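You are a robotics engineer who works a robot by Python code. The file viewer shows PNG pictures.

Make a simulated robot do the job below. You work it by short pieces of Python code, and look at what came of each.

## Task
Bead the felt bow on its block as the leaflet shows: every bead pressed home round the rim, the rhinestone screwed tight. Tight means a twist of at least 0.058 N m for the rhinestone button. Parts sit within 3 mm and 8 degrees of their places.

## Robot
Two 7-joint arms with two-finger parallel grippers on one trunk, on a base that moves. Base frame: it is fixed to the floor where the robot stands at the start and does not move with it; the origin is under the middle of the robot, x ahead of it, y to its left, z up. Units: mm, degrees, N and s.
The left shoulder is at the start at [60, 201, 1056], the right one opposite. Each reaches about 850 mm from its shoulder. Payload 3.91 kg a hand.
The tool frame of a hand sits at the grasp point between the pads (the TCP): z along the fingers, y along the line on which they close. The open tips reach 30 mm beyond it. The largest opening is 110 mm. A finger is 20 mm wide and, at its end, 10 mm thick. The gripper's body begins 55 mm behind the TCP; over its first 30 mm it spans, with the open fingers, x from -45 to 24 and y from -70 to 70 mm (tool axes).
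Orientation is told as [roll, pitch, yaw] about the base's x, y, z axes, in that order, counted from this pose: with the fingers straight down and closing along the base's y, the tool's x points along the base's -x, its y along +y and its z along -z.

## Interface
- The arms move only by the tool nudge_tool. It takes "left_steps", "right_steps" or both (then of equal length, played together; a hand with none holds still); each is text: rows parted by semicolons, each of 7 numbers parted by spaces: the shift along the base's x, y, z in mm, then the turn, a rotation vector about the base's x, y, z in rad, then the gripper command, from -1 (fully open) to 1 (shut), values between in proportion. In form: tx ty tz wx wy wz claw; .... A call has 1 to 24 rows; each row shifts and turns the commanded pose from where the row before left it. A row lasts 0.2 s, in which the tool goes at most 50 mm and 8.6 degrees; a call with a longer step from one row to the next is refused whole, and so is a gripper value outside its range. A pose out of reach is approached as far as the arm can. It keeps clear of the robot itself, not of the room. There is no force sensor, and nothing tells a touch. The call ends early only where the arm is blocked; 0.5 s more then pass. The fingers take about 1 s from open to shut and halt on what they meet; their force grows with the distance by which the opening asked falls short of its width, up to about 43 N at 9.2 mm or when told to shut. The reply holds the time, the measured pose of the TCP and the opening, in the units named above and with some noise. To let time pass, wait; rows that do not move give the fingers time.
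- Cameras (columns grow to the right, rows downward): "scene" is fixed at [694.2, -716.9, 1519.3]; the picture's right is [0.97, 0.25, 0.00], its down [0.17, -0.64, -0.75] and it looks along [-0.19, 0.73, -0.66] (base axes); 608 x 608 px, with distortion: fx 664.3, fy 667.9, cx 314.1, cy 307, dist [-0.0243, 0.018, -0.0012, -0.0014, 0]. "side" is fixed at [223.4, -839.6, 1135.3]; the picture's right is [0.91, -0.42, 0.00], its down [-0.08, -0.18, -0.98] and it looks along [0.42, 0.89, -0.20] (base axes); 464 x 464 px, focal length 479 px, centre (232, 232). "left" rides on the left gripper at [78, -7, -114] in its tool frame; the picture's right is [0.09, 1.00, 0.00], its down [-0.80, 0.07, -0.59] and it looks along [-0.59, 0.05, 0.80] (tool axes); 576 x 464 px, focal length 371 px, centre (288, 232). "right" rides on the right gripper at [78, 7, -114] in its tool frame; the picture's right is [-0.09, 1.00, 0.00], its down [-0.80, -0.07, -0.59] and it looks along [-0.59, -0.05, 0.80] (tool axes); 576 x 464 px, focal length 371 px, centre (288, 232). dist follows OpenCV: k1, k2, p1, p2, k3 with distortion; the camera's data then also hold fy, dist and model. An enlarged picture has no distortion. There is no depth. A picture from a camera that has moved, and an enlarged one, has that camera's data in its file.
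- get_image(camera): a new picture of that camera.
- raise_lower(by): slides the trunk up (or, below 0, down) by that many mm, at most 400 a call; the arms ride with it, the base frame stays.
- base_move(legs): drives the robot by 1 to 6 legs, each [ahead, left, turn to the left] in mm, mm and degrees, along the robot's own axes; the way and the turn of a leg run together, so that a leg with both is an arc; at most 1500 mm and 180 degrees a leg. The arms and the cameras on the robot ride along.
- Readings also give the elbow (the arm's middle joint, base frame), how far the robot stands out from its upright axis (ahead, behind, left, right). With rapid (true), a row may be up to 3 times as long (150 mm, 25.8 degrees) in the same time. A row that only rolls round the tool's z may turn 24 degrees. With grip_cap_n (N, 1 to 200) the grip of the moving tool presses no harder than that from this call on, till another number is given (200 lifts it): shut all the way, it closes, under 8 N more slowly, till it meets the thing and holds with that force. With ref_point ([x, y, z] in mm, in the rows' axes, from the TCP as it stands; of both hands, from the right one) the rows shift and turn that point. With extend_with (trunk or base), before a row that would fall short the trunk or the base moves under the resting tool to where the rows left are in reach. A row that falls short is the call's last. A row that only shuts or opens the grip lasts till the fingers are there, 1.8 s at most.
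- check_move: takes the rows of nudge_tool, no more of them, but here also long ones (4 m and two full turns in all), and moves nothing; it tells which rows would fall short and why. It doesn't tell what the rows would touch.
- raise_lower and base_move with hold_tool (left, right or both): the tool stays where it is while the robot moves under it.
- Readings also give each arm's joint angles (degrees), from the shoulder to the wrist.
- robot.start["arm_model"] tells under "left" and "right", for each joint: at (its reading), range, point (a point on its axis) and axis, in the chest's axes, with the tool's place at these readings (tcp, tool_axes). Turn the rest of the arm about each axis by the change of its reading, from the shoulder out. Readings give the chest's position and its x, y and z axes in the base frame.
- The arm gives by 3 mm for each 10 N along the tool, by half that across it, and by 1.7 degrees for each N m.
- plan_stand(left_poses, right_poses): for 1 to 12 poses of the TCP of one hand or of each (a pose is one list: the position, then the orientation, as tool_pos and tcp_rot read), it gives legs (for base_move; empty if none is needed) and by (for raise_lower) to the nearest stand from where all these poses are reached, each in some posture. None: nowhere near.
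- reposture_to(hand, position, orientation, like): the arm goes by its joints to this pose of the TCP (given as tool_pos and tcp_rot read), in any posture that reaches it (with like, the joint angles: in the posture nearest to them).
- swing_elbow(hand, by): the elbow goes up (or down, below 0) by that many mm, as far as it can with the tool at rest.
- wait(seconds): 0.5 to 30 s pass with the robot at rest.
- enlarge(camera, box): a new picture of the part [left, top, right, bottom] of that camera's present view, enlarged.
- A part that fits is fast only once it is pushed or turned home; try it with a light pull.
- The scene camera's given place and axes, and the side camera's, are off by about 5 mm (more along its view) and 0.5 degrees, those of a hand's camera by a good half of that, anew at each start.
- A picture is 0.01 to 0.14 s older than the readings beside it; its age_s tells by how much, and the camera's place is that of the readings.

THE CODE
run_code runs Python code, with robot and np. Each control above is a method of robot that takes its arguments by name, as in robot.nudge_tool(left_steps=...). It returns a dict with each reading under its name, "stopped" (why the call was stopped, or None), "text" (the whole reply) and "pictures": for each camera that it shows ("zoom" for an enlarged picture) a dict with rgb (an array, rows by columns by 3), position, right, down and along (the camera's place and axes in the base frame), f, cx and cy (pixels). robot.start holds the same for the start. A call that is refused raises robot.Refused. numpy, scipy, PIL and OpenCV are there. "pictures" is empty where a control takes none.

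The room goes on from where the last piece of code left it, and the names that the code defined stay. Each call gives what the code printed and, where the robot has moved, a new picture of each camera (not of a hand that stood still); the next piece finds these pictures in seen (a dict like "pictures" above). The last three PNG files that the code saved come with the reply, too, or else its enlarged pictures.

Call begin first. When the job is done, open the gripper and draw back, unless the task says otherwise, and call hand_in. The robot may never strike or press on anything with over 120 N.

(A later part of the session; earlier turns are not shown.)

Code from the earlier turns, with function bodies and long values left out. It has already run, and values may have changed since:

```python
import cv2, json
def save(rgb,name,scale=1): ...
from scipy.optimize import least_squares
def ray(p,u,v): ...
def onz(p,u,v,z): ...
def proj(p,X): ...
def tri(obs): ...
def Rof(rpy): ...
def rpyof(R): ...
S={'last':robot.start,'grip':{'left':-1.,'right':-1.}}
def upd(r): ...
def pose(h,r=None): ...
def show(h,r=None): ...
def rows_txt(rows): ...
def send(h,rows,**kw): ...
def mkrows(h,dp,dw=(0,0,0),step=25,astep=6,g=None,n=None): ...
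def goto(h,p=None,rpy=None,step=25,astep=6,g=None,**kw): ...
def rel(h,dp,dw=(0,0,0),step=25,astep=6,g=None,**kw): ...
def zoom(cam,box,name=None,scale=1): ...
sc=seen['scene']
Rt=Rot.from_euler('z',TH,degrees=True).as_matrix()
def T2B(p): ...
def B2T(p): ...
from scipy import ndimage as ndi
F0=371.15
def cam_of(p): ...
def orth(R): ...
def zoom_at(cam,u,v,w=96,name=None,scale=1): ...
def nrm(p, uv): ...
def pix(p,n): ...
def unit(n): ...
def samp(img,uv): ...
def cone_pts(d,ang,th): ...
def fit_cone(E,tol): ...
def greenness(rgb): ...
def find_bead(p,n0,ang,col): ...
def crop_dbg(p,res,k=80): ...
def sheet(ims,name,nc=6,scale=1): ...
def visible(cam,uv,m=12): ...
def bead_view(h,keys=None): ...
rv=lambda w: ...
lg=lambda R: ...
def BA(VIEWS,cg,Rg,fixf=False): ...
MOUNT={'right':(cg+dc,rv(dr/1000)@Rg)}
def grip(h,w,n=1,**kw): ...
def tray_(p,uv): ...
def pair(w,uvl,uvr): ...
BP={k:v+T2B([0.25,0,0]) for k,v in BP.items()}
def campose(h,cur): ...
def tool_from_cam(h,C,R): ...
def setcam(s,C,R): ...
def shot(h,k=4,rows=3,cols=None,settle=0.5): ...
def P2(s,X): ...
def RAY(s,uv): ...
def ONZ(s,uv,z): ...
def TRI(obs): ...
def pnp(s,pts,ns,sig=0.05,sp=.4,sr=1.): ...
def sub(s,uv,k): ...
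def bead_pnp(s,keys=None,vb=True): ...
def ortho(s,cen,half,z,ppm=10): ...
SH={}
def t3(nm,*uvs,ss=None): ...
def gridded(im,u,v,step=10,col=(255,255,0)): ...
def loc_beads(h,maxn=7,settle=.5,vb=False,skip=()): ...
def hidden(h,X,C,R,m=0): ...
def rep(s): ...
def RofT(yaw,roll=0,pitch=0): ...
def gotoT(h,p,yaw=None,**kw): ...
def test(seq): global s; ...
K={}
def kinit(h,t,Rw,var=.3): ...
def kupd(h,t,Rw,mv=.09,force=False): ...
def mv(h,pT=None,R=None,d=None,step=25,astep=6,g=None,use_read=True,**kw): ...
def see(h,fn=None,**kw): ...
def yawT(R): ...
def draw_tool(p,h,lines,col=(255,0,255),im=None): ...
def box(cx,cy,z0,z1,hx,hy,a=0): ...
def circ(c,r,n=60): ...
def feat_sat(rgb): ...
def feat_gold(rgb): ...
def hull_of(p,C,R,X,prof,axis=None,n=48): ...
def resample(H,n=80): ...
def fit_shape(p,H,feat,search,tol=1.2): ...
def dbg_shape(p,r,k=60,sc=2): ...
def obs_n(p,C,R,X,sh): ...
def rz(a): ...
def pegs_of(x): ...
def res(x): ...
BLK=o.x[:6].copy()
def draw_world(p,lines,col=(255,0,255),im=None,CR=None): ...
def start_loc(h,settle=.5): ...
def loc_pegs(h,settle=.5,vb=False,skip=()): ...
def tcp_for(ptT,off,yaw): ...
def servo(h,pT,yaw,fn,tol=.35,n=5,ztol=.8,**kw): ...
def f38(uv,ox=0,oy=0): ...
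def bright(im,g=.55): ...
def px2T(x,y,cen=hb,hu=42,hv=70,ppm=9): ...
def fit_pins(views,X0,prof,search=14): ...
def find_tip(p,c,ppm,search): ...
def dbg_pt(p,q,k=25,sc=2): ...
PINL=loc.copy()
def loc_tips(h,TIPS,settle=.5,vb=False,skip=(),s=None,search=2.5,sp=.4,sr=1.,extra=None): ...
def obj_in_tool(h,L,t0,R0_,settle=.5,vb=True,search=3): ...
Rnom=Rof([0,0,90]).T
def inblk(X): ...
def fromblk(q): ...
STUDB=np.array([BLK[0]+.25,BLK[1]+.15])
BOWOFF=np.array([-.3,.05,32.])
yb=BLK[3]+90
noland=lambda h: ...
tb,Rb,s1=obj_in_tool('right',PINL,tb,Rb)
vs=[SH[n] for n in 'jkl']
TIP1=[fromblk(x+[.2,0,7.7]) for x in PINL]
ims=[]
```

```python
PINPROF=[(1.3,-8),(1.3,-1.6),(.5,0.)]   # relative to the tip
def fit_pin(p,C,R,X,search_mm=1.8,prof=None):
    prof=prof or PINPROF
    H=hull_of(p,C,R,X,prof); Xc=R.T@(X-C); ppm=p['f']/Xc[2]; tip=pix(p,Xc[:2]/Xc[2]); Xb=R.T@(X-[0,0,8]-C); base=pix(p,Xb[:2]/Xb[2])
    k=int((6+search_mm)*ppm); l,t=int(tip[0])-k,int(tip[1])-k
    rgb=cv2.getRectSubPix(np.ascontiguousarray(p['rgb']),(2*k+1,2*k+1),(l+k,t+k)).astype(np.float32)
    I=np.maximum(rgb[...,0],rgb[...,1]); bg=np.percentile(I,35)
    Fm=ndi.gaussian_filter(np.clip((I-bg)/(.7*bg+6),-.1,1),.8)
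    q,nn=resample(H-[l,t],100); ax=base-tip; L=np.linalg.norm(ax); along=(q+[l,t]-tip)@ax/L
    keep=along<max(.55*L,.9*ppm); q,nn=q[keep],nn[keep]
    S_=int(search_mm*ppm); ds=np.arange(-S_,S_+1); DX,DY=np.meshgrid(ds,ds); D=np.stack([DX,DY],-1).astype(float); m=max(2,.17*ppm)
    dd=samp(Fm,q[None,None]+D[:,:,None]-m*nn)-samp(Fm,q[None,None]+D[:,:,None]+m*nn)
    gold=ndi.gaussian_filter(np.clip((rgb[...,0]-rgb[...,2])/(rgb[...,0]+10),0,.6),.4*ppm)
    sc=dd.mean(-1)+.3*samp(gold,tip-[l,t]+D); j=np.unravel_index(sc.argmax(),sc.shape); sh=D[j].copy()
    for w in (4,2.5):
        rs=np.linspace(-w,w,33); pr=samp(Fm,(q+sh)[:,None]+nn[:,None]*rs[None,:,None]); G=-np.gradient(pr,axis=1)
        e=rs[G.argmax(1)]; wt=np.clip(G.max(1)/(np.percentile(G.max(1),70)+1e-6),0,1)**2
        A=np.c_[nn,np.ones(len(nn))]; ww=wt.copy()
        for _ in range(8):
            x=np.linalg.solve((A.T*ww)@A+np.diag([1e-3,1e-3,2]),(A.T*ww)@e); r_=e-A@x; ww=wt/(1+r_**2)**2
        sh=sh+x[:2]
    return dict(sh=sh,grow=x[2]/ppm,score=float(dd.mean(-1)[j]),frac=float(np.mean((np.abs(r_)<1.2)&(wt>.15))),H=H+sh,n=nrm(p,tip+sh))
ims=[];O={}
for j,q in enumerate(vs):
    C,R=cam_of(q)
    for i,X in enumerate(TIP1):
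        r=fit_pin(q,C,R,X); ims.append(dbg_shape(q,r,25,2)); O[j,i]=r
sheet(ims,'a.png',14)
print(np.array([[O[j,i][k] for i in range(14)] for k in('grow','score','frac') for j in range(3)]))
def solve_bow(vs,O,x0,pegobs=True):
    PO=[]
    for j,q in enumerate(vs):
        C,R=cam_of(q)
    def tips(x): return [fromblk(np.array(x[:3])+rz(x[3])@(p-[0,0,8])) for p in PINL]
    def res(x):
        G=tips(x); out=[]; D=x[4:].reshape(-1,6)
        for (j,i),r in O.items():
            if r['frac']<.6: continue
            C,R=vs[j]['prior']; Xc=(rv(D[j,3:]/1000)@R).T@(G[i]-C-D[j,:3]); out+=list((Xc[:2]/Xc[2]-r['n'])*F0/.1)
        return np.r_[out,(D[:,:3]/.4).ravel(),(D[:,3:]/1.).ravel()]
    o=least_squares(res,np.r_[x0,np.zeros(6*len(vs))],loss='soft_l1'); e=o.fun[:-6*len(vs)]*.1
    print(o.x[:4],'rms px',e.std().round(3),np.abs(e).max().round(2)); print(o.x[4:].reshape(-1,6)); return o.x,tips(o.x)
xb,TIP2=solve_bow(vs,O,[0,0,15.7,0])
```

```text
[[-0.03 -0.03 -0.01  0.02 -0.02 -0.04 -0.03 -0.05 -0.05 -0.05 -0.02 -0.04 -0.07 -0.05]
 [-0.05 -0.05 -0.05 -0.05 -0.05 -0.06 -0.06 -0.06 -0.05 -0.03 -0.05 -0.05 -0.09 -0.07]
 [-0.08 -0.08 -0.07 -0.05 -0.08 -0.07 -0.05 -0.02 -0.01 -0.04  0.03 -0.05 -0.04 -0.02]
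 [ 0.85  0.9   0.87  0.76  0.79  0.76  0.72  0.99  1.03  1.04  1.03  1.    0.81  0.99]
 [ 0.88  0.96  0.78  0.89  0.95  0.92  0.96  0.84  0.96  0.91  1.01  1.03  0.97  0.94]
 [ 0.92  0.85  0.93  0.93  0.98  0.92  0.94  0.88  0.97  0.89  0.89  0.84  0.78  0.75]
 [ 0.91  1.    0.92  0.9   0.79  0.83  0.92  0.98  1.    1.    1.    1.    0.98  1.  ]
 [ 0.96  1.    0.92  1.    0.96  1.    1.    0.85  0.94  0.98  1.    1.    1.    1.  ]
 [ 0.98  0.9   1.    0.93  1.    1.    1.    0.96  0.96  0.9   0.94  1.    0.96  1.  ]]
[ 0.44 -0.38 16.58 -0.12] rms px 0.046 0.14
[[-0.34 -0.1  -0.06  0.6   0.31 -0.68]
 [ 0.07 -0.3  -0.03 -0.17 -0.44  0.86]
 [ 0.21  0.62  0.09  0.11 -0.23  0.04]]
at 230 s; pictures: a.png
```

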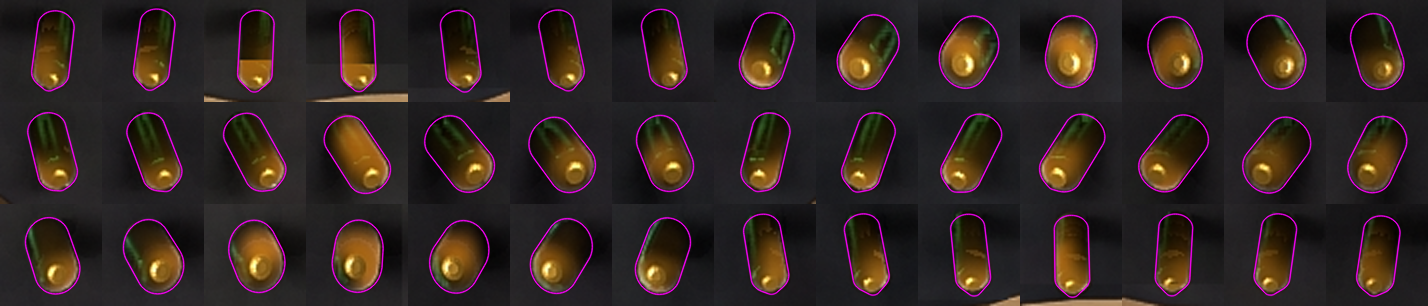

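```python
PINPROF=[(1.25,-8),(1.25,-1.2),(.5,0.)]
O={}
for j,q in enumerate(vs):
    for i,X in enumerate(TIP2): O[j,i]=fit_pin(q,*cam_of(q),X)
xb,TIP2=solve_bow(vs,O,[0,0,16,0]); TIPS=dict(enumerate(TIP2))
for q,d in zip(vs,xb[4:].reshape(-1,6)): setcam(q,q['prior'][0]+d[:3],rv(d[3:]/1000)@q['prior'][1])
def finger_dist(Q,a,d,half,thick=10.5):
    """Q: points relative to the bead centre in tool axes; bead at x=a in the pad, d above the tip"""
    x=np.abs(Q[...,0]+a)-10; ay=np.abs(Q[...,1]); y=np.maximum(half[0]-ay,ay-half[1]-thick); z=Q[...,2]-d
    v=np.stack([x,y,z],-1); return np.linalg.norm(np.maximum(v,0),axis=-1)+np.minimum(v.max(-1),0)
def obstacles(i,placed):
    pts=[];rad=[]
    for j in range(14):
        if j==i: continue
        c=np.r_[PINL[j,:2]-PINL[i,:2],0]
        if j in placed: pts.append(c);rad.append(6.)
        else:
            for z in (-4,-2,0,1.3): pts.append(c+[0,0,z]); rad.append(1.25)
    for z in range(-4,8,2): pts.append(np.r_[-PINL[i,:2],z]); rad.append(2.)
    return np.array(pts),np.array(rad)
def clear(i,placed,yaw,pitch,a,d,half=(5.5,7.2)):
    Rw=Rof([0,pitch,yaw]); pts,rad=obstacles(i,placed)
    low=min((Rw@np.array([sx*10-a,0,d]))[2] for sx in(-1,1))
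    return (finger_dist(pts@Rw,a,d,half)-rad).min(),low+5.45
BLACK=[0,2,4,6,7,9,11,13]; WHITE=[1,3,5,8,10,12]
for i,pl in [(0,[2,4,6]),(2,[0,4,6]),(1,BLACK+[3]),(3,BLACK+[1,5]),(3,BLACK)]:
    print('pin',i)
    for pitch,a,d in [(0,0,3),(0,4,3),(0,6,2.5),(0,7,2),(20,6,2.5),(-20,6,2.5),(30,7,2.5),(-30,7,2.5),(45,7,3),(-45,7,3)]:
        ys=np.arange(-180,180,2); c=[clear(i,pl,y,pitch,a,d) for y in ys]; k=np.argmax([x[0] for x in c])
        print('   pitch',pitch,'a',a,'d',d,'best yaw',ys[k],np.round(c[k],2))
```

```text
[ 0.39 -0.43 16.25 -0.12] rms px 0.04 0.14
[[-0.34 -0.07 -0.09  0.15  0.51 -0.74]
 [ 0.09 -0.31  0.01 -0.36 -0.11  0.84]
 [ 0.19  0.52  0.08  0.37 -0.14  0.07]]
pin 0
   pitch 0 a 0 d 3 best yaw -108 [6.76 2.45]
   pitch 0 a 4 d 3 best yaw -108 [10.09  2.45]
   pitch 0 a 6 d 2.5 best yaw -108 [11.9   2.95]
   pitch 0 a 7 d 2 best yaw -108 [12.82  3.45]
   pitch 20 a 6 d 2.5 best yaw -108 [11.38 -2.37]
   pitch -20 a 6 d 2.5 best yaw -108 [10.62  1.73]
   pitch 30 a 7 d 2.5 best yaw -124 [ 9.31 -5.22]
   pitch -30 a 7 d 2.5 best yaw -108 [10.27  1.78]
   pitch 45 a 7 d 3 best yaw -74 [ 7.9  -8.69]
   pitch -45 a 7 d 3 best yaw -108 [7.83 1.21]
pin 2
   pitch 0 a 0 d 3 best yaw -24 [2.13 2.45]
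   pitch 0 a 4 d 3 best yaw -44 [3.36 2.45]
   pitch 0 a 6 d 2.5 best yaw 176 [3.82 2.95]
   pitch 0 a 7 d 2 best yaw 176 [4.24 3.45]
   pitch 20 a 6 d 2.5 best yaw 174 [ 3.73 -2.37]
   pitch -20 a 6 d 2.5 best yaw 174 [3.71 1.73]
   pitch 30 a 7 d 2.5 best yaw -180 [ 3.24 -5.22]
   pitch -30 a 7 d 2.5 best yaw -46 [4.13 1.78]
   pitch 45 a 7 d 3 best yaw -180 [ 0.32 -8.69]
   pitch -45 a 7 d 3 best yaw -26 [4.18 1.21]
pin 1
   pitch 0 a 0 d 3 best yaw -78 [-2.23  2.45]
   pitch 0 a 4 d 3 best yaw 126 [-2.35  2.45]
   pitch 0 a 6 d 2.5 best yaw -104 [-1.36  2.95]
   pitch 0 a 7 d 2 best yaw -106 [-0.8   3.45]
   pitch 20 a 6 d 2.5 best yaw 130 [-1.77 -2.37]
   pitch -20 a 6 d 2.5 best yaw 128 [-1.36  1.73]
   pitch 30 a 7 d 2.5 best yaw -104 [-1.36 -5.22]
   pitch -30 a 7 d 2.5 best yaw -96 [-0.1   1.78]
   pitch 45 a 7 d 3 best yaw -104 [-1.53 -8.69]
   pitch -45 a 7 d 3 best yaw 102 [0.73 1.21]
pin 3
   pitch 0 a 0 d 3 best yaw 0 [0.16 2.45]
   pitch 0 a 4 d 3 best yaw -176 [-0.51  2.45]
   pitch 0 a 6 d 2.5 best yaw -176 [-0.51  2.95]
   pitch 0 a 7 d 2 best yaw -176 [-0.51  3.45]
   pitch 20 a 6 d 2.5 best yaw -176 [-0.51 -2.37]
   pitch -20 a 6 d 2.5 best yaw -176 [-0.02  1.73]
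   pitch 30 a 7 d 2.5 best yaw -176 [-0.51 -5.22]
   pitch -30 a 7 d 2.5 best yaw -176 [1.18 1.78]
   pitch 45 a 7 d 3 best yaw -164 [-3.45 -8.69]
   pitch -45 a 7 d 3 best yaw -180 [2.36 1.21]
pin 3
   pitch 0 a 0 d 3 best yaw 0 [0.16 2.45]
   pitch 0 a 4 d 3 best yaw -176 [-0.51  2.45]
   pitch 0 a 6 d 2.5 best yaw -176 [-0.51  2.95]
   pitch 0 a 7 d 2 best yaw -176 [-0.51  3.45]
   pitch 20 a 6 d 2.5 best yaw -176 [-0.51 -2.37]
   pitch -20 a 6 d 2.5 best yaw -176 [-0.02  1.73]
   pitch 30 a 7 d 2.5 best yaw -176 [-0.51 -5.22]
   pitch -30 a 7 d 2.5 best yaw -176 [1.18 1.78]
   pitch 45 a 7 d 3 best yaw -176 [-0.73 -8.69]
   pitch -45 a 7 d 3 best yaw -180 [2.36 1.21]
at 230 s; pictures: none, as the robot has not moved
```

```python
mv('right',[545,-11,960],-45); mv('right',[560,-330,1000],0); SH['m']=shot('right'); bead_pnp(SH['m'])
mv('right',[670,-260,940],0); SH['n']=shot('right'); bead_pnp(SH['n'])
im,u,v=ortho(SH['m'],(625,-322),(135,155),830,4.4); save(gridded(im,u,v,20),'a.png')
im,u,v=ortho(SH['n'],(690,-262),(65,75),835,7); save(gridded(im,u,v,10),'b.png')
```

```text
pnp ['k2', 'k4', 'k5', 'k6', 'k7', 'k8', 'w1', 'w2', 'w4', 'w5', 'w6'] [-0.02 -0.09  0.6  -0.7  -0.21 -0.1 ] err 0.053
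pnp ['k4', 'k5', 'k6', 'w4', 'w6'] [-1.25  0.43 -0.25 -0.28  0.58  0.88] err 0.103
at 239 s; pictures: scene, right, side, a.png, b.png
```

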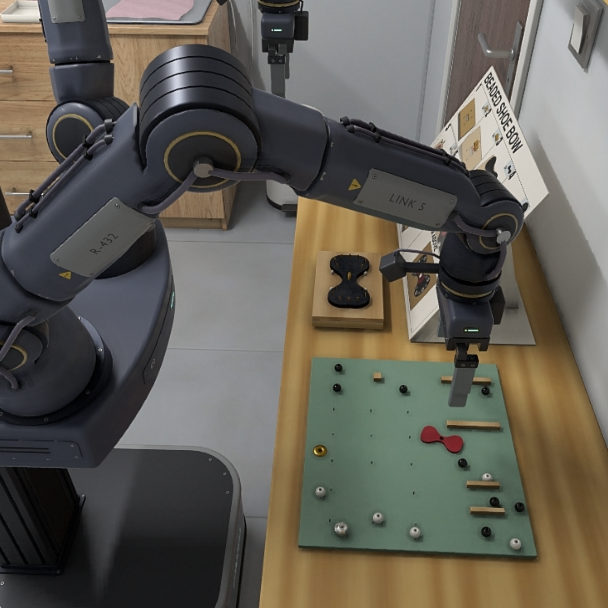

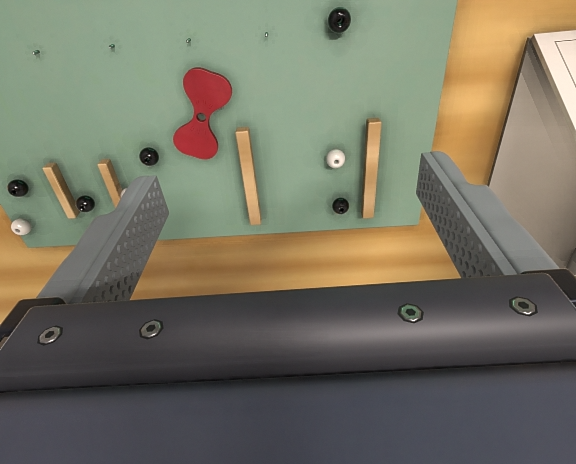

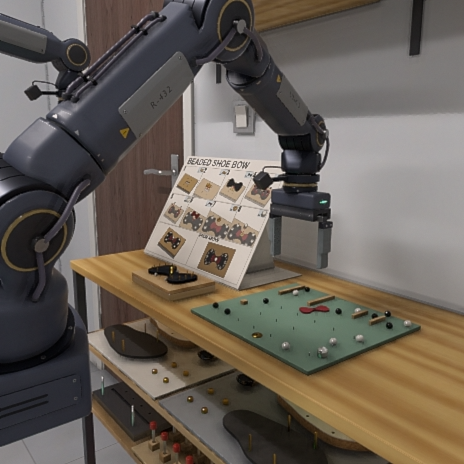

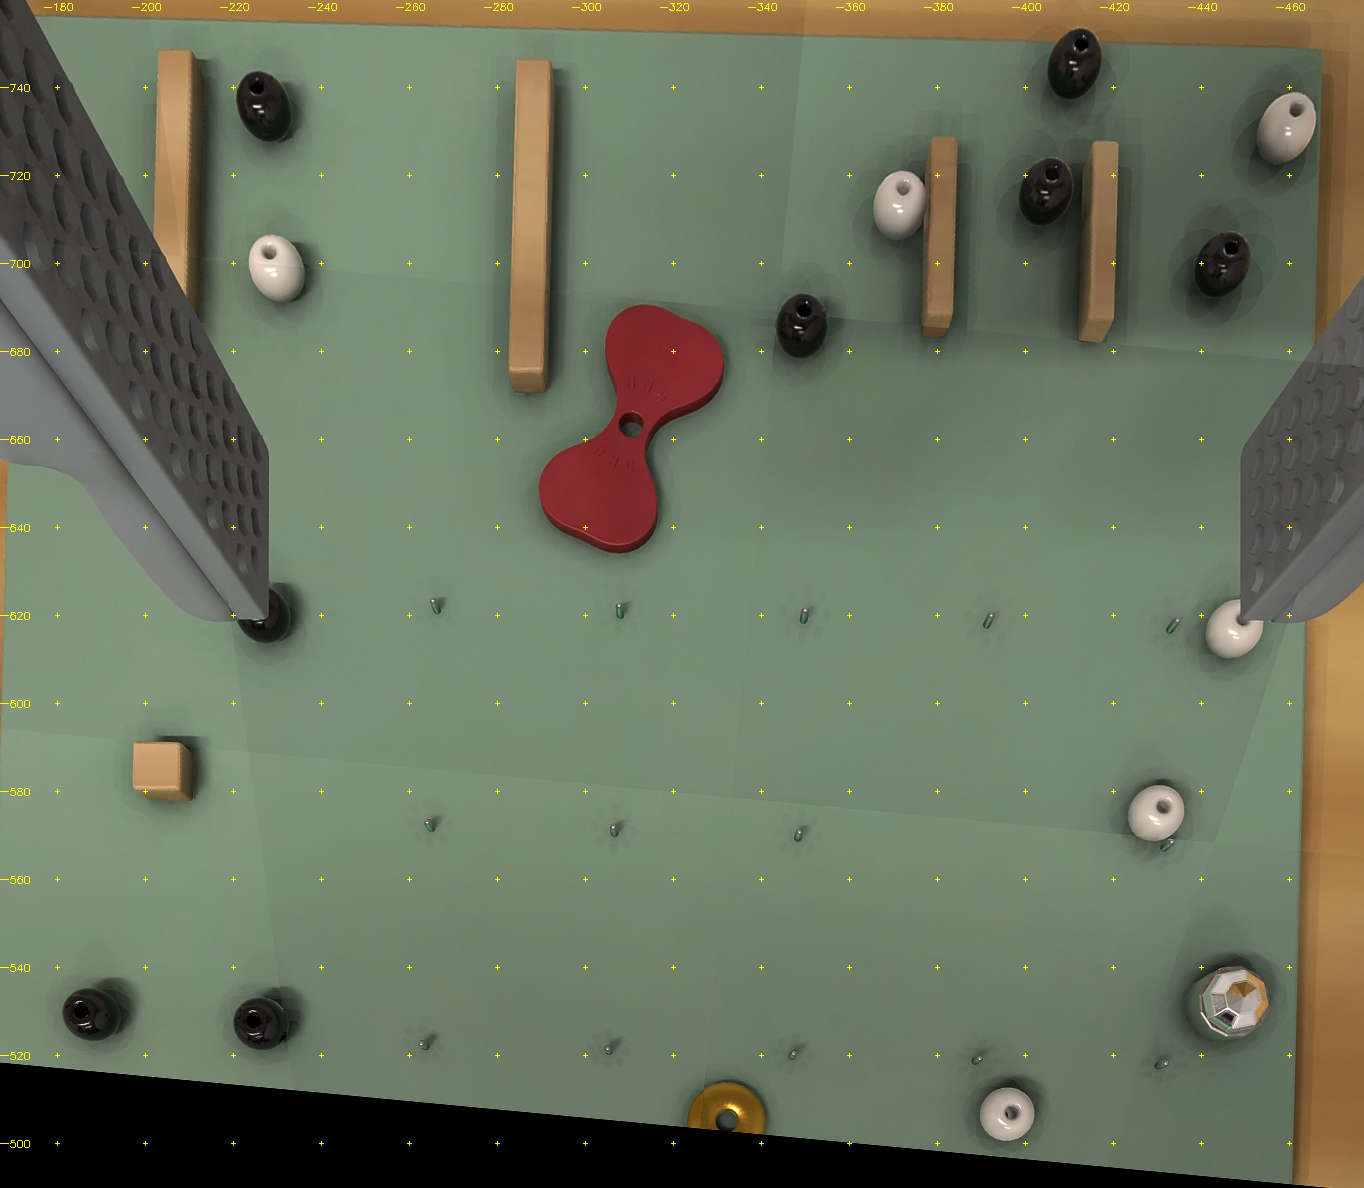

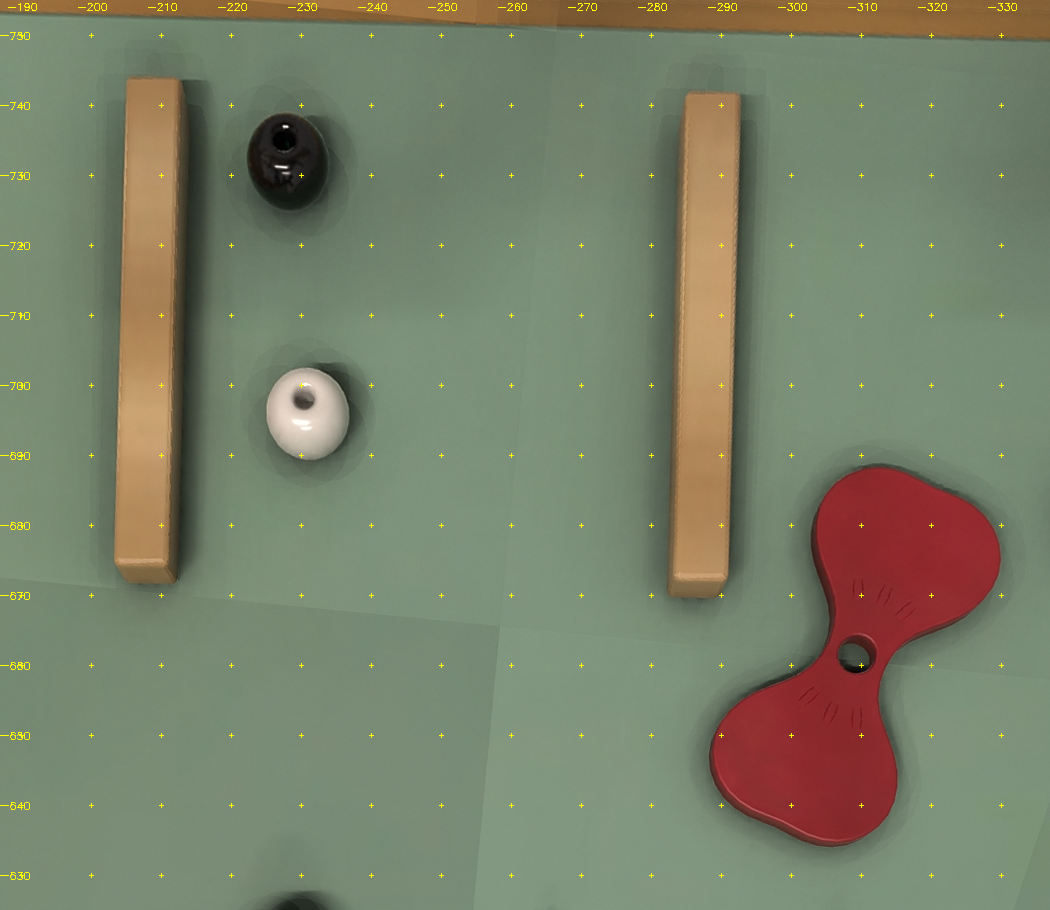

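```python
print('wall foot',[B2T(onz(sc,*uv,821)) for uv in [(607,428),(560,302),(535,240)]])
TRAYPINS=[(522.3,-263.5),(521.2,-305.4),(520.2,-347.3),(519,-389.2),(518,-431),(572.3,-264.7),(571.2,-306.6),(570.1,-348.5),(567.9,-432.3),(622.2,-266),(621.1,-308),(620,-349.8),(619,-391.7),(617.8,-433.6)]
def rect_pts(c,z0=827,z1=835):
    c=np.array(c,float); P_=[]
    for a,b in zip(c,np.roll(c,-1,0)):
        n=int(np.linalg.norm(b-a))+1
        for t in np.arange(n)/n:
            for z in np.linspace(z0+1,z1,4): P_.append([*(a+(b-a)*t),z])
    return P_
FIX=rect_pts([(674.5,-203.4),(744,-205),(744,-213),(674.5,-211.4)])+rect_pts([(672.3,-283),(742,-284.8),(742,-292.8),(672.3,-291)])+rect_pts([(684.5,-376.8),(725,-377.8),(725,-383.8),(684.5,-382.8)])+rect_pts([(683.5,-412.7),(724.3,-413.7),(724.3,-419.7),(683.5,-418.7)])+rect_pts([(580,-198),(590.5,-198),(590.5,-209),(580,-209)],827,837)
LOOSE={'stone':[((531,-445.5,z),8.5) for z in(830,835)],'washer':[((505,-332,827),9.5)],'red':[((677,-316,827),14),((648,-302,827),14)]}
def tray_obst(skip):
    pts=list(FIX);rad=[0]*len(FIX)
    for q in TRAYPINS:
        for z in(828,830,831.3): pts.append([*q,z]);rad.append(.9)
    for k,X in BP.items():
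        if k!=skip: pts.append(B2T(X));rad.append(6)
    for k,L in LOOSE.items():
        if k!=skip:
            for c,r in L: pts.append(c);rad.append(r)
    return np.array(pts,float),np.array(rad,float)
def pick_clear(k,yaw,pitch=0,a=0,d=3,op=20):
    pts,rad=tray_obst(k); Rw=Rof([0,pitch,yaw]); return (finger_dist((pts-B2T(BP[k]))@Rw,a,d,(5.3,op/2))-rad).min()
for k in sorted(BP): print(k,[round(pick_clear(k,y),1) for y in range(-90,91,15)])
def bead_inhand(h,off,col,name=None,free_z=False):
    """bead centre in the tool frame from its outline (z kept unless free_z)"""
    c,Rm=MOUNT[h]; Xc=Rm.T@(off-c); uv=Xc[:2]/Xc[2]*F0+[288,232]; p=zoom_at(h,*uv)
    rgb=p['rgb'].astype(float); L=ndi.gaussian_filter(np.log(rgb.mean(-1)+8),.8); g=ndi.gaussian_filter(greenness(rgb),1.)
    th=np.radians(np.r_[np.arange(-48,49,2)-90,np.arange(-44,45,2)+90]-4.5); x=np.array(off,float)
    for w in (.2,.08):
        Xc=Rm.T@(x-c); D=np.linalg.norm(Xc); a=np.arcsin((5.8 if col=='k' else 5.97)/D)
        rs=a*np.linspace(1-w,1+w,81); N=cone_pts(Xc/D,rs[None,:]+0*th[:,None],th[:,None]+0*rs[None,:])
        pr=samp(L if col=='k' else g*3-L*.5,pix(p,N)); gr=np.gradient(ndi.gaussian_filter1d(pr,1.5,axis=1),axis=1); E=N[np.arange(len(th)),gr.argmax(1)]
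        def res(q):
            Xc=Rm.T@(np.array([q[0],q[1],off[2]])-c); D=np.linalg.norm(Xc)
            return np.r_[(np.arccos(unit(E)@Xc/D)-np.arcsin(q[2]/D))*D/.05,(q[2]-5.9)/.15]
        o=least_squares(res,[x[0],x[1],5.9],loss='cauchy'); x=np.array([o.x[0],o.x[1],off[2]])
    inl=np.abs(o.fun[:-1])<2; im=bright(p['rgb'],.7).copy()
    for e,i in zip(pix(p,E),inl): cv2.circle(im,(int(round(e[0])),int(round(e[1]))),1,(255,0,0) if i else (0,0,255),-1)
    return x,o.x[2],inl.mean(),p,im
SAFE=935
def approach_bead(k,yaw,pitch=0,a=0,d=3,op=20):
    h='right'; cl=pick_clear(k,yaw,pitch,a,d,op); print(k,'clearance',round(cl,2)); assert cl>.7
    R=RofT(yaw,0,pitch); off=np.array([a,0,30-d]); tcp=B2T(BP[k])-Rt.T@R@off
    if B2T(K[h]['p'])[2]<SAFE-1: mv(h,d=(0,0,SAFE-B2T(K[h]['p'])[2]),step=15)
    turn_to(h,[tcp[0],tcp[1],SAFE],yaw,pitch,g=1-2*op/110)
    mv(h,tcp+[0,0,30],R,step=15); s=see(h,maxn=5)
    mv(h,tcp+[0,0,12],R,step=8); s=see(h,maxn=5); print('  hover err',B2T(s['t'])-tcp-[0,0,12],s['used'])
    mv(h,tcp,R,step=4); s=see(h,maxn=5); o=s['Rw'].T@(BP[k]-s['t']); print('  bead in tool',o,s['used']); return s,o,R,tcp
def turn_to(h,pT,yaw,pitch=0,**kw):
    """go to a heading without passing through +-180"""
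    Rc=Rt.T@K[h]['R']; y0=rpyof(Rc)[2]; p0=B2T(K[h]['p']); n=1 if abs(yaw-y0)<150 else 2
    for i in range(1,n+1): mv(h,p0+(np.array(pT)-p0)*i/n,RofT(y0+(yaw-y0)*i/n,0,pitch*i/n),step=30,astep=8,**kw)
s,o,R,tcp=approach_bead('k2',-90); zoom_at('right',288,180,96,'a.png',1.5);
```

```text
wall foot [array([ 889.7 , -288.16,  821.  ]), array([890.27, -32.97, 821.  ]), array([887.51, 137.83, 821.  ])]
k1 [np.float64(22.3), np.float64(20.3), np.float64(16.0), np.float64(11.4), np.float64(9.4), np.float64(10.9), np.float64(11.6), np.float64(9.9), np.float64(9.8), np.float64(13.1), np.float64(18.1), np.float64(21.4), np.float64(22.3)]
k2 [np.float64(22.3), np.float64(20.3), np.float64(16.0), np.float64(11.4), np.float64(9.4), np.float64(10.9), np.float64(11.6), np.float64(9.9), np.float64(9.8), np.float64(13.1), np.float64(18.1), np.float64(21.4), np.float64(22.3)]
k3 [np.float64(11.7), np.float64(15.4), np.float64(20.3), np.float64(19.1), np.float64(15.6), np.float64(15.3), np.float64(17.2), np.float64(13.8), np.float64(11.3), np.float64(12.8), np.float64(13.5), np.float64(12.0), np.float64(11.7)]
k4 [np.float64(4.8), np.float64(1.6), np.float64(-2.5), np.float64(-4.7), np.float64(-5.6), np.float64(-5.6), np.float64(-5.6), np.float64(-5.6), np.float64(-5.4), np.float64(-4.5), np.float64(-2.4), np.float64(0.5), np.float64(4.8)]
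k5 [np.float64(7.9), np.float64(10.1), np.float64(8.2), np.float64(4.5), np.float64(-0.4), np.float64(-2.8), np.float64(-1.3), np.float64(-0.6), np.float64(-2.2), np.float64(-2.4), np.float64(1.3), np.float64(6.1), np.float64(7.9)]
k6 [np.float64(-1.0), np.float64(-4.7), np.float64(-5.6), np.float64(-5.6), np.float64(-5.6), np.float64(-5.5), np.float64(-5.1), np.float64(-5.6), np.float64(-5.6), np.float64(-5.6), np.float64(-5.6), np.float64(-3.2), np.float64(-1.0)]
k7 [np.float64(-1.7), np.float64(-1.5), np.float64(-2.6), np.float64(-1.9), np.float64(1.6), np.float64(5.8), np.float64(8.8), np.float64(9.7), np.float64(5.7), np.float64(1.2), np.float64(1.6), np.float64(-2.0), np.float64(-1.7)]
k8 [np.float64(5.3), np.float64(7.2), np.float64(5.4), np.float64(2.9), np.float64(1.9), np.float64(2.4), np.float64(3.9), np.float64(2.2), np.float64(1.9), np.float64(3.3), np.float64(6.1), np.float64(7.0), np.float64(5.3)]
w1 [np.float64(-2.9), np.float64(-2.9), np.float64(-2.9), np.float64(-2.9), np.float64(-2.9), np.float64(-0.5), np.float64(1.5), np.float64(3.6), np.float64(4.9), np.float64(2.3), np.float64(0.6), np.float64(-1.8), np.float64(-2.9)]
w2 [np.float64(-2.1), np.float64(-2.7), np.float64(-2.8), np.float64(-2.6), np.float64(-1.8), np.float64(-0.6), np.float64(0.9), np.float64(2.7), np.float64(4.2), np.float64(2.3), np.float64(0.5), np.float64(-0.9), np.float64(-2.1)]
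w3 [np.float64(3.5), np.float64(1.0), np.float64(-0.7), np.float64(-2.9), np.float64(-2.9), np.float64(-2.9), np.float64(-2.9), np.float64(-2.9), np.float64(-2.8), np.float64(-0.4), np.float64(1.3), np.float64(3.9), np.float64(3.5)]
w4 [np.float64(5.3), np.float64(7.2), np.float64(12.0), np.float64(16.1), np.float64(16.8), np.float64(16.1), np.float64(14.8), np.float64(10.1), np.float64(6.0), np.float64(5.7), np.float64(7.4), np.float64(7.0), np.float64(5.3)]
w5 [np.float64(-4.1), np.float64(-5.6), np.float64(-5.6), np.float64(-5.6), np.float64(-5.6), np.float64(-5.6), np.float64(-5.6), np.float64(-5.6), np.float64(-5.6), np.float64(-5.6), np.float64(-5.6), np.float64(-5.6), np.float64(-4.1)]
w6 [np.float64(8.3), np.float64(3.4), np.float64(-0.1), np.float64(-2.0), np.float64(-2.6), np.float64(-2.7), np.float64(-1.9), np.float64(-2.9), np.float64(-2.8), np.float64(-1.7), np.float64(0.2), np.float64(4.2), np.float64(8.3)]
k2 clearance 22.33
  hover err [ 0.03 -0.61  0.09] ['k1', 'k3']
  bead in tool [-0.24  0.22 27.3 ] ['k1']
at 247 s; pictures: scene, right, side, a.png
```

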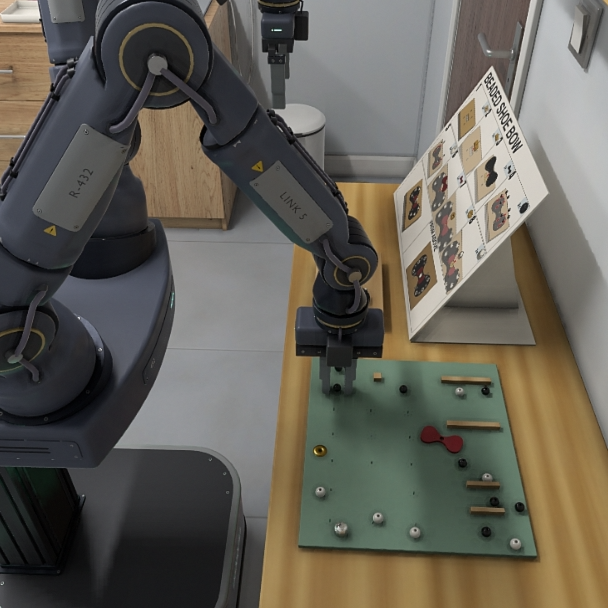

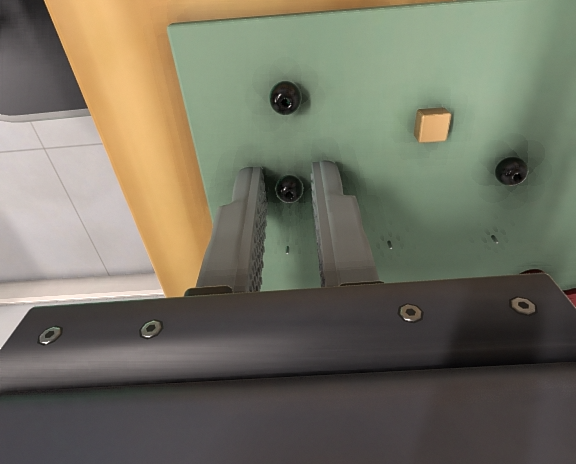

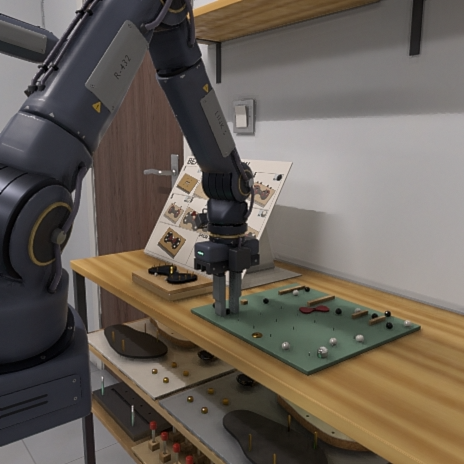

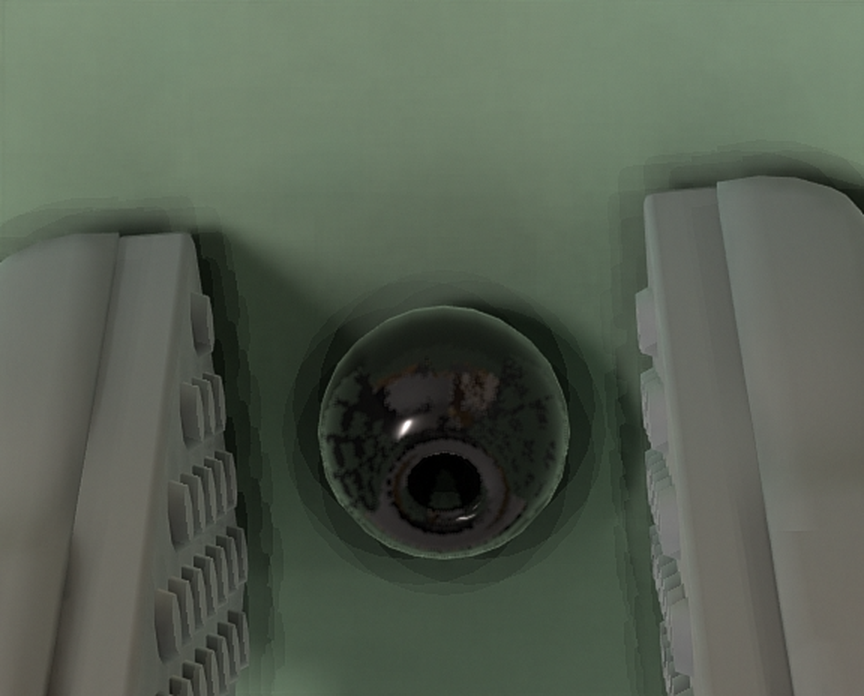

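```python
def take_bead(k,o,cap=30):
    h='right'
    grip(h,14,2,grip_cap_n=cap); grip(h,0,1); upd(robot.wait(seconds=.7)); w=S['last']['right_width']
    x0,r0,f0,p0,im0=bead_inhand(h,np.array([o[0],0,o[2]]),k[0])
    del BP[k]
    mv(h,d=(0,0,6),step=3); mv(h,d=(0,0,30),step=15); upd(robot.wait(seconds=.5))
    x,r,f,p,im=bead_inhand(h,x0,k[0]); print('  width',w,S['last']['right_width'],'closed',x0,round(r0,2),round(f0,2),'lifted',x,round(r,2),round(f,2))
    return x,[im0[80:400,130:450],im[80:400,130:450]]
off,ims=take_bead('k2',o); sheet(ims,'a.png',2,2)
```

```text
width 10.1 10.1 closed [ 0.1   0.02 27.3 ] 5.73 0.76 lifted [ 0.03 -0.04 27.3 ] 5.88 0.86
at 251 s; pictures: scene, right, side, a.png
```

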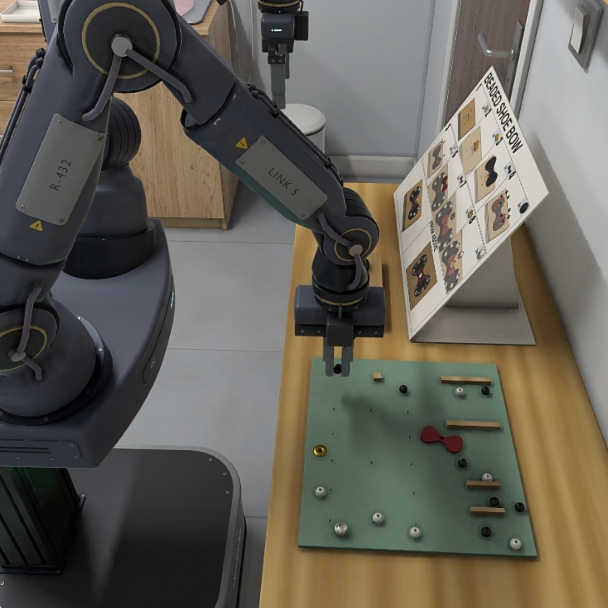

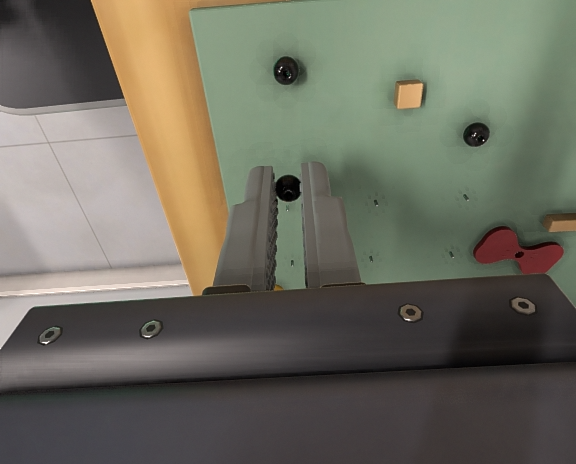

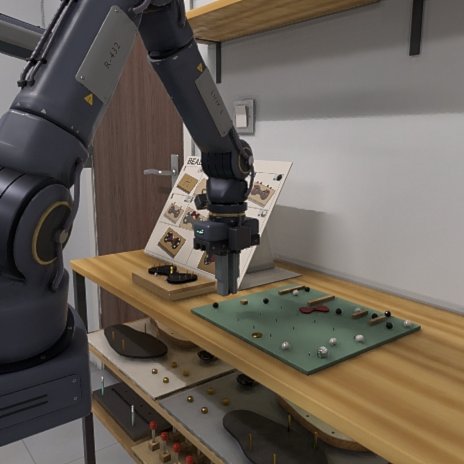

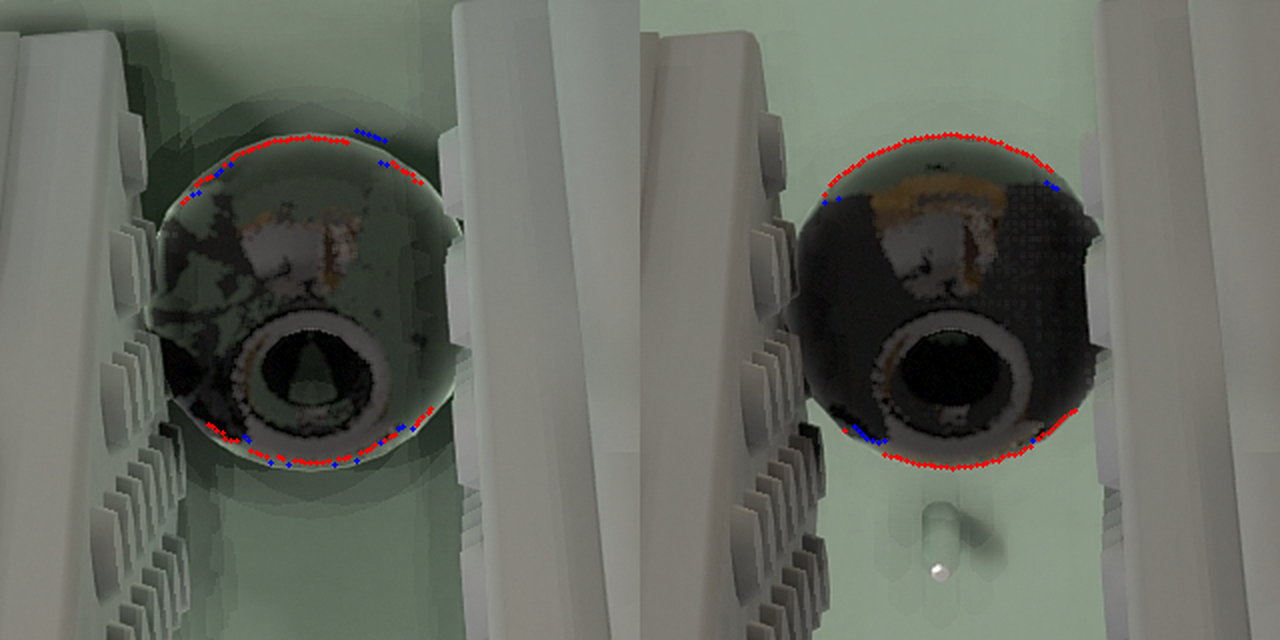

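```python
PLACED={}   # pin -> (colour, centre)
def occluded_by_beads(X,C,extra=(),own=None,m=1.5):
    d=X-C; L=np.linalg.norm(d); d/=L
    for j,c in [(j,v[1]) for j,v in PLACED.items()]+[(-1,e) for e in extra]:
        if j==own: continue
        t=(c-C)@d
        if t<L+1 and np.linalg.norm(c-C-t*d)<6+m: return True
    return False
def loc_bow(h,settle=.5,vb=False,held=None,skip=(),maxn=9):
    s=start_loc(h,settle); C,R=s['prior']; t,Rw=tool_from_cam(h,C,R); ex=[] if held is None else [t+Rw@held]
    pts=[];ns=[];used=[];s['dbg']=[];Z=[]
    def pic(n_,uv,mg):
        for q in Z:
            c=pix(q,n_)
            if mg<c[0]<576-mg and mg<c[1]<464-mg: return q
        Z.append(zoom_at(h,*uv)); return Z[-1]
    for i,X in TIPS.items():
        if i in skip: continue
        if i in PLACED:
            if PLACED[i][0]!='w': continue
            X=PLACED[i][1]; Xc=R.T@(X-C); n_=Xc[:2]/Xc[2]; uv=n_*F0+[288,232]
            if not(22<uv[0]<554 and 22<uv[1]<255) or hidden(h,X,C,R,6.5) or occluded_by_beads(X,C,ex,i,5): continue
            p=pic(n_,uv,130); r=find_white(p,n_,6/np.linalg.norm(Xc))
            if r and r['frac']>.6: pts.append(X);ns.append(r['n']);used.append('w%d'%i); s['dbg'].append(cv2.resize(crop_dbg(p,r,110),(122,122)))
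            continue
        Xc=R.T@(X-C); n_=Xc[:2]/Xc[2]; uv=n_*F0+[288,232]
        if not(12<uv[0]<564 and 12<uv[1]<268) or hidden(h,X-[0,0,1],C,R,2.5) or occluded_by_beads(X-[0,0,1],C,ex,None,2.5): continue
        p=pic(n_,uv,75); r=fit_pin(p,C,R,X); s['dbg'].append(dbg_shape(p,r,60,1))
        if r['frac']>.65 and r['score']>.45: pts.append(X);ns.append(r['n']);used.append(i)
    s['err']=9
    if pts:
        x,e=pnp(s,pts,ns,sig=.07,sp=.5); s['err']=np.abs(e).max()
        if vb or s['err']>.35: print('  pnp',used,x,'err',np.abs(e).max(1).round(2))
    s['used']=used; s['t'],s['Rw']=tool_from_cam(h,*cam_of(s)); return s
def find_white(p,n0,ang):
    L=ndi.gaussian_filter(np.log(p['rgb'][...,2].astype(float)+10),.9); d=unit(n0); a=ang; th=np.linspace(0,2*np.pi,120,endpoint=False)
    for w in (.33,.1):
        rs=a*np.linspace(1-w,1+w,81); N=cone_pts(d,rs[None,:]+0*th[:,None],th[:,None]+0*rs[None,:])
        gr=-np.gradient(ndi.gaussian_filter1d(samp(L,pix(p,N)),1.5,axis=1),axis=1); E=N[np.arange(len(th)),gr.argmax(1)]
        d,a,inl=fit_cone(E,1.0/p['f'])
    if abs(a/ang-1)>.05: return None
    return dict(n=d[:2]/d[2],ang=a,frac=inl.mean(),E=pix(p,E),inl=inl)
def bead_rel(s,off,i): return B2T(s['t']+s['Rw']@off-TIPS[i])
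def hover_pin(i,yaw,off,pitch=0,gap=1.2,tol=.3):
    h='right'; R=RofT(yaw,0,pitch); tip=B2T(TIPS[i]); tc=lambda z: tip+[0,0,z]-Rt.T@R@off
    if B2T(K[h]['p'])[2]<SAFE-1: mv(h,d=(0,0,SAFE-B2T(K[h]['p'])[2]),step=15)
    turn_to(h,[*tc(0)[:2],SAFE],yaw,pitch)
    fn=lambda h: loc_bow(h,held=off)
    mv(h,tc(22),R,step=12); s=see(h,fn); print('  high',bead_rel(s,off,i),s['used'],round(s['err'],2))
    mv(h,tc(11),R,step=6); s=see(h,fn); print('  mid',bead_rel(s,off,i),s['used'],round(s['err'],2))
    for n_ in range(5):
        mv(h,tc(5.5+gap),R,step=3); s=see(h,fn); e=bead_rel(s,off,i); print('  low',e,s['used'],round(s['err'],2),'cmd',B2T(K[h]['p'])-tc(0))
        if np.hypot(*e[:2])<tol and np.hypot(*(B2T(K[h]['p'])-tc(0))[:2])<tol: break
        mv(h,tc(5.5+gap+2),R,step=3); s=see(h,fn)
    return s,R,tc
s,R,tc=hover_pin(0,-108+BLK[3],off)
sheet(s['dbg'],'a.png',10); zoom_at('right',288,170,120,'b.png',1.3); zoom('side',[140,235,215,310],'c.png',1.5);
```

```text
high [-0.22 -0.69 21.51] [0, 1, 2, 3, 4, 5, 6] 0.04
  mid [-0.43  0.37 11.18] [1, 2, 3, 4, 5, 6] 0.05
  low [-0.18  0.04  6.87] [1, 2, 3, 4, 5, 6] 0.05 cmd [-0.05  0.02  6.76]
at 259 s; pictures: scene, right, side, a.png, b.png, c.png
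```

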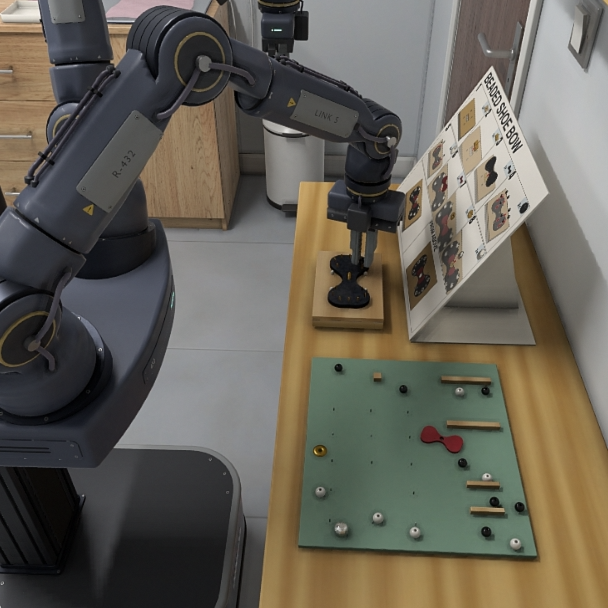

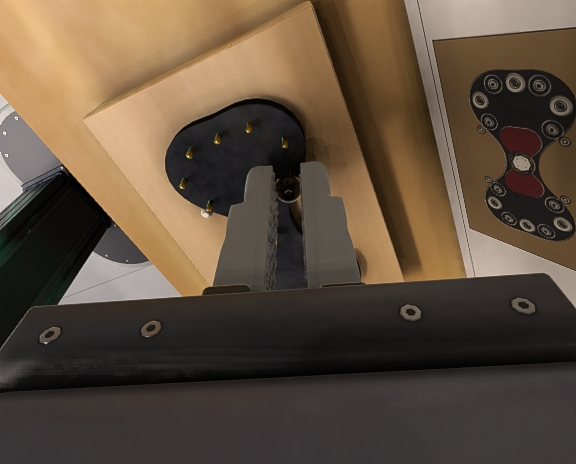

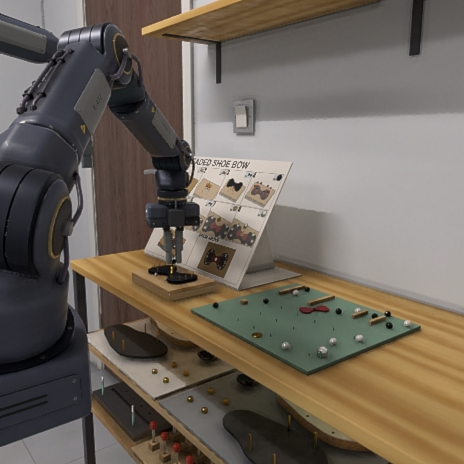

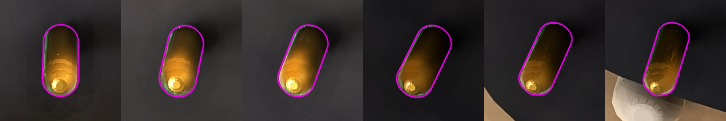

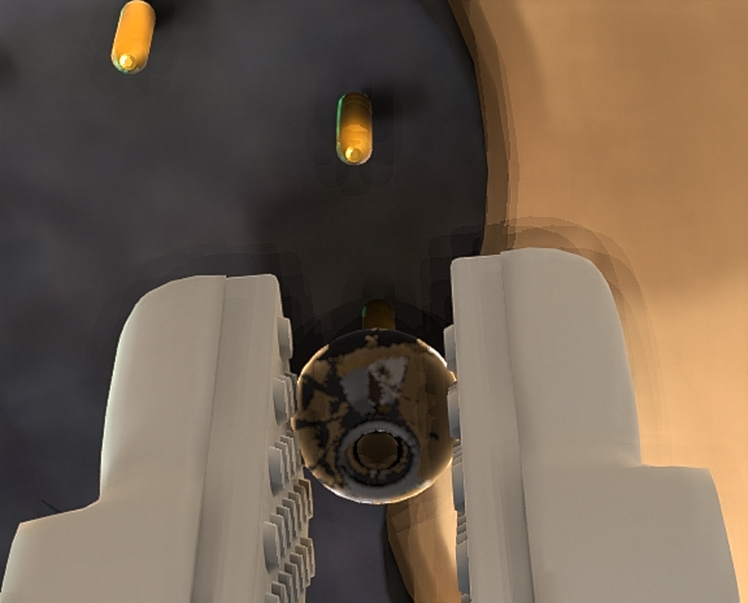

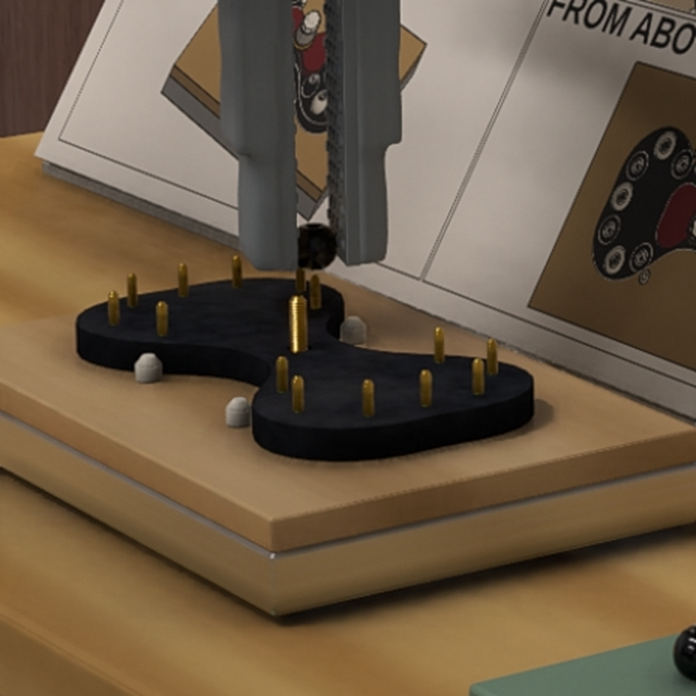

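```python
i=0; ims=[]
for z in (5,3.5,2,.8,-.4,-1.6,-2.8,-4,-5.2):
    mv('right',tc(z),step=1); s=loc_bow('right',held=off); e=bead_rel(s,off,i); print(z,e,'lag',round(e[2]-z,2),s['used'],round(s['err'],2),S['last']['right_width'])
    ims.append(bright(zoom_at('right',288,185,96)['rgb'],.7)[100:400,170:410])
    if e[2]-z>3.2: break
sheet(ims,'a.png',5); zoom('side',[140,235,215,310],'c.png',1.5);
```

```text
5 [-0.19 -0.06  4.8 ] lag -0.2 [1, 2, 3, 4, 5, 6] 0.04 10.1
3.5 [-0.17 -0.14  2.89] lag -0.61 [1, 2, 3, 4, 5, 6] 0.03 10.1
2 [-0.15 -0.19  2.09] lag 0.09 [1, 2, 3, 4, 5, 6] 0.06 10.1
0.8 [-0.14 -0.21  1.18] lag 0.38 [1, 2, 3, 4, 5, 6] 0.03 10.1
-0.4 [-0.1  -0.15 -0.86] lag -0.46 [1, 2, 3, 4, 5, 6] 0.03 10.1
-1.6 [ 0.09  0.34 -1.75] lag -0.15 [1, 2, 3, 4, 5] 0.07 10.1
-2.8 [-0.    0.16 -2.62] lag 0.18 [1, 2, 3, 4, 5, 6] 0.04 10.1
-4 [-0.03  0.05 -3.05] lag 0.95 [1, 2, 3, 4, 5, 6] 0.07 10.1
-5.2 [-0.03  0.03 -3.13] lag 2.07 [1, 2, 3, 4, 5, 6] 0.06 10.1
at 270 s; pictures: scene, right, side, a.png, c.png
```

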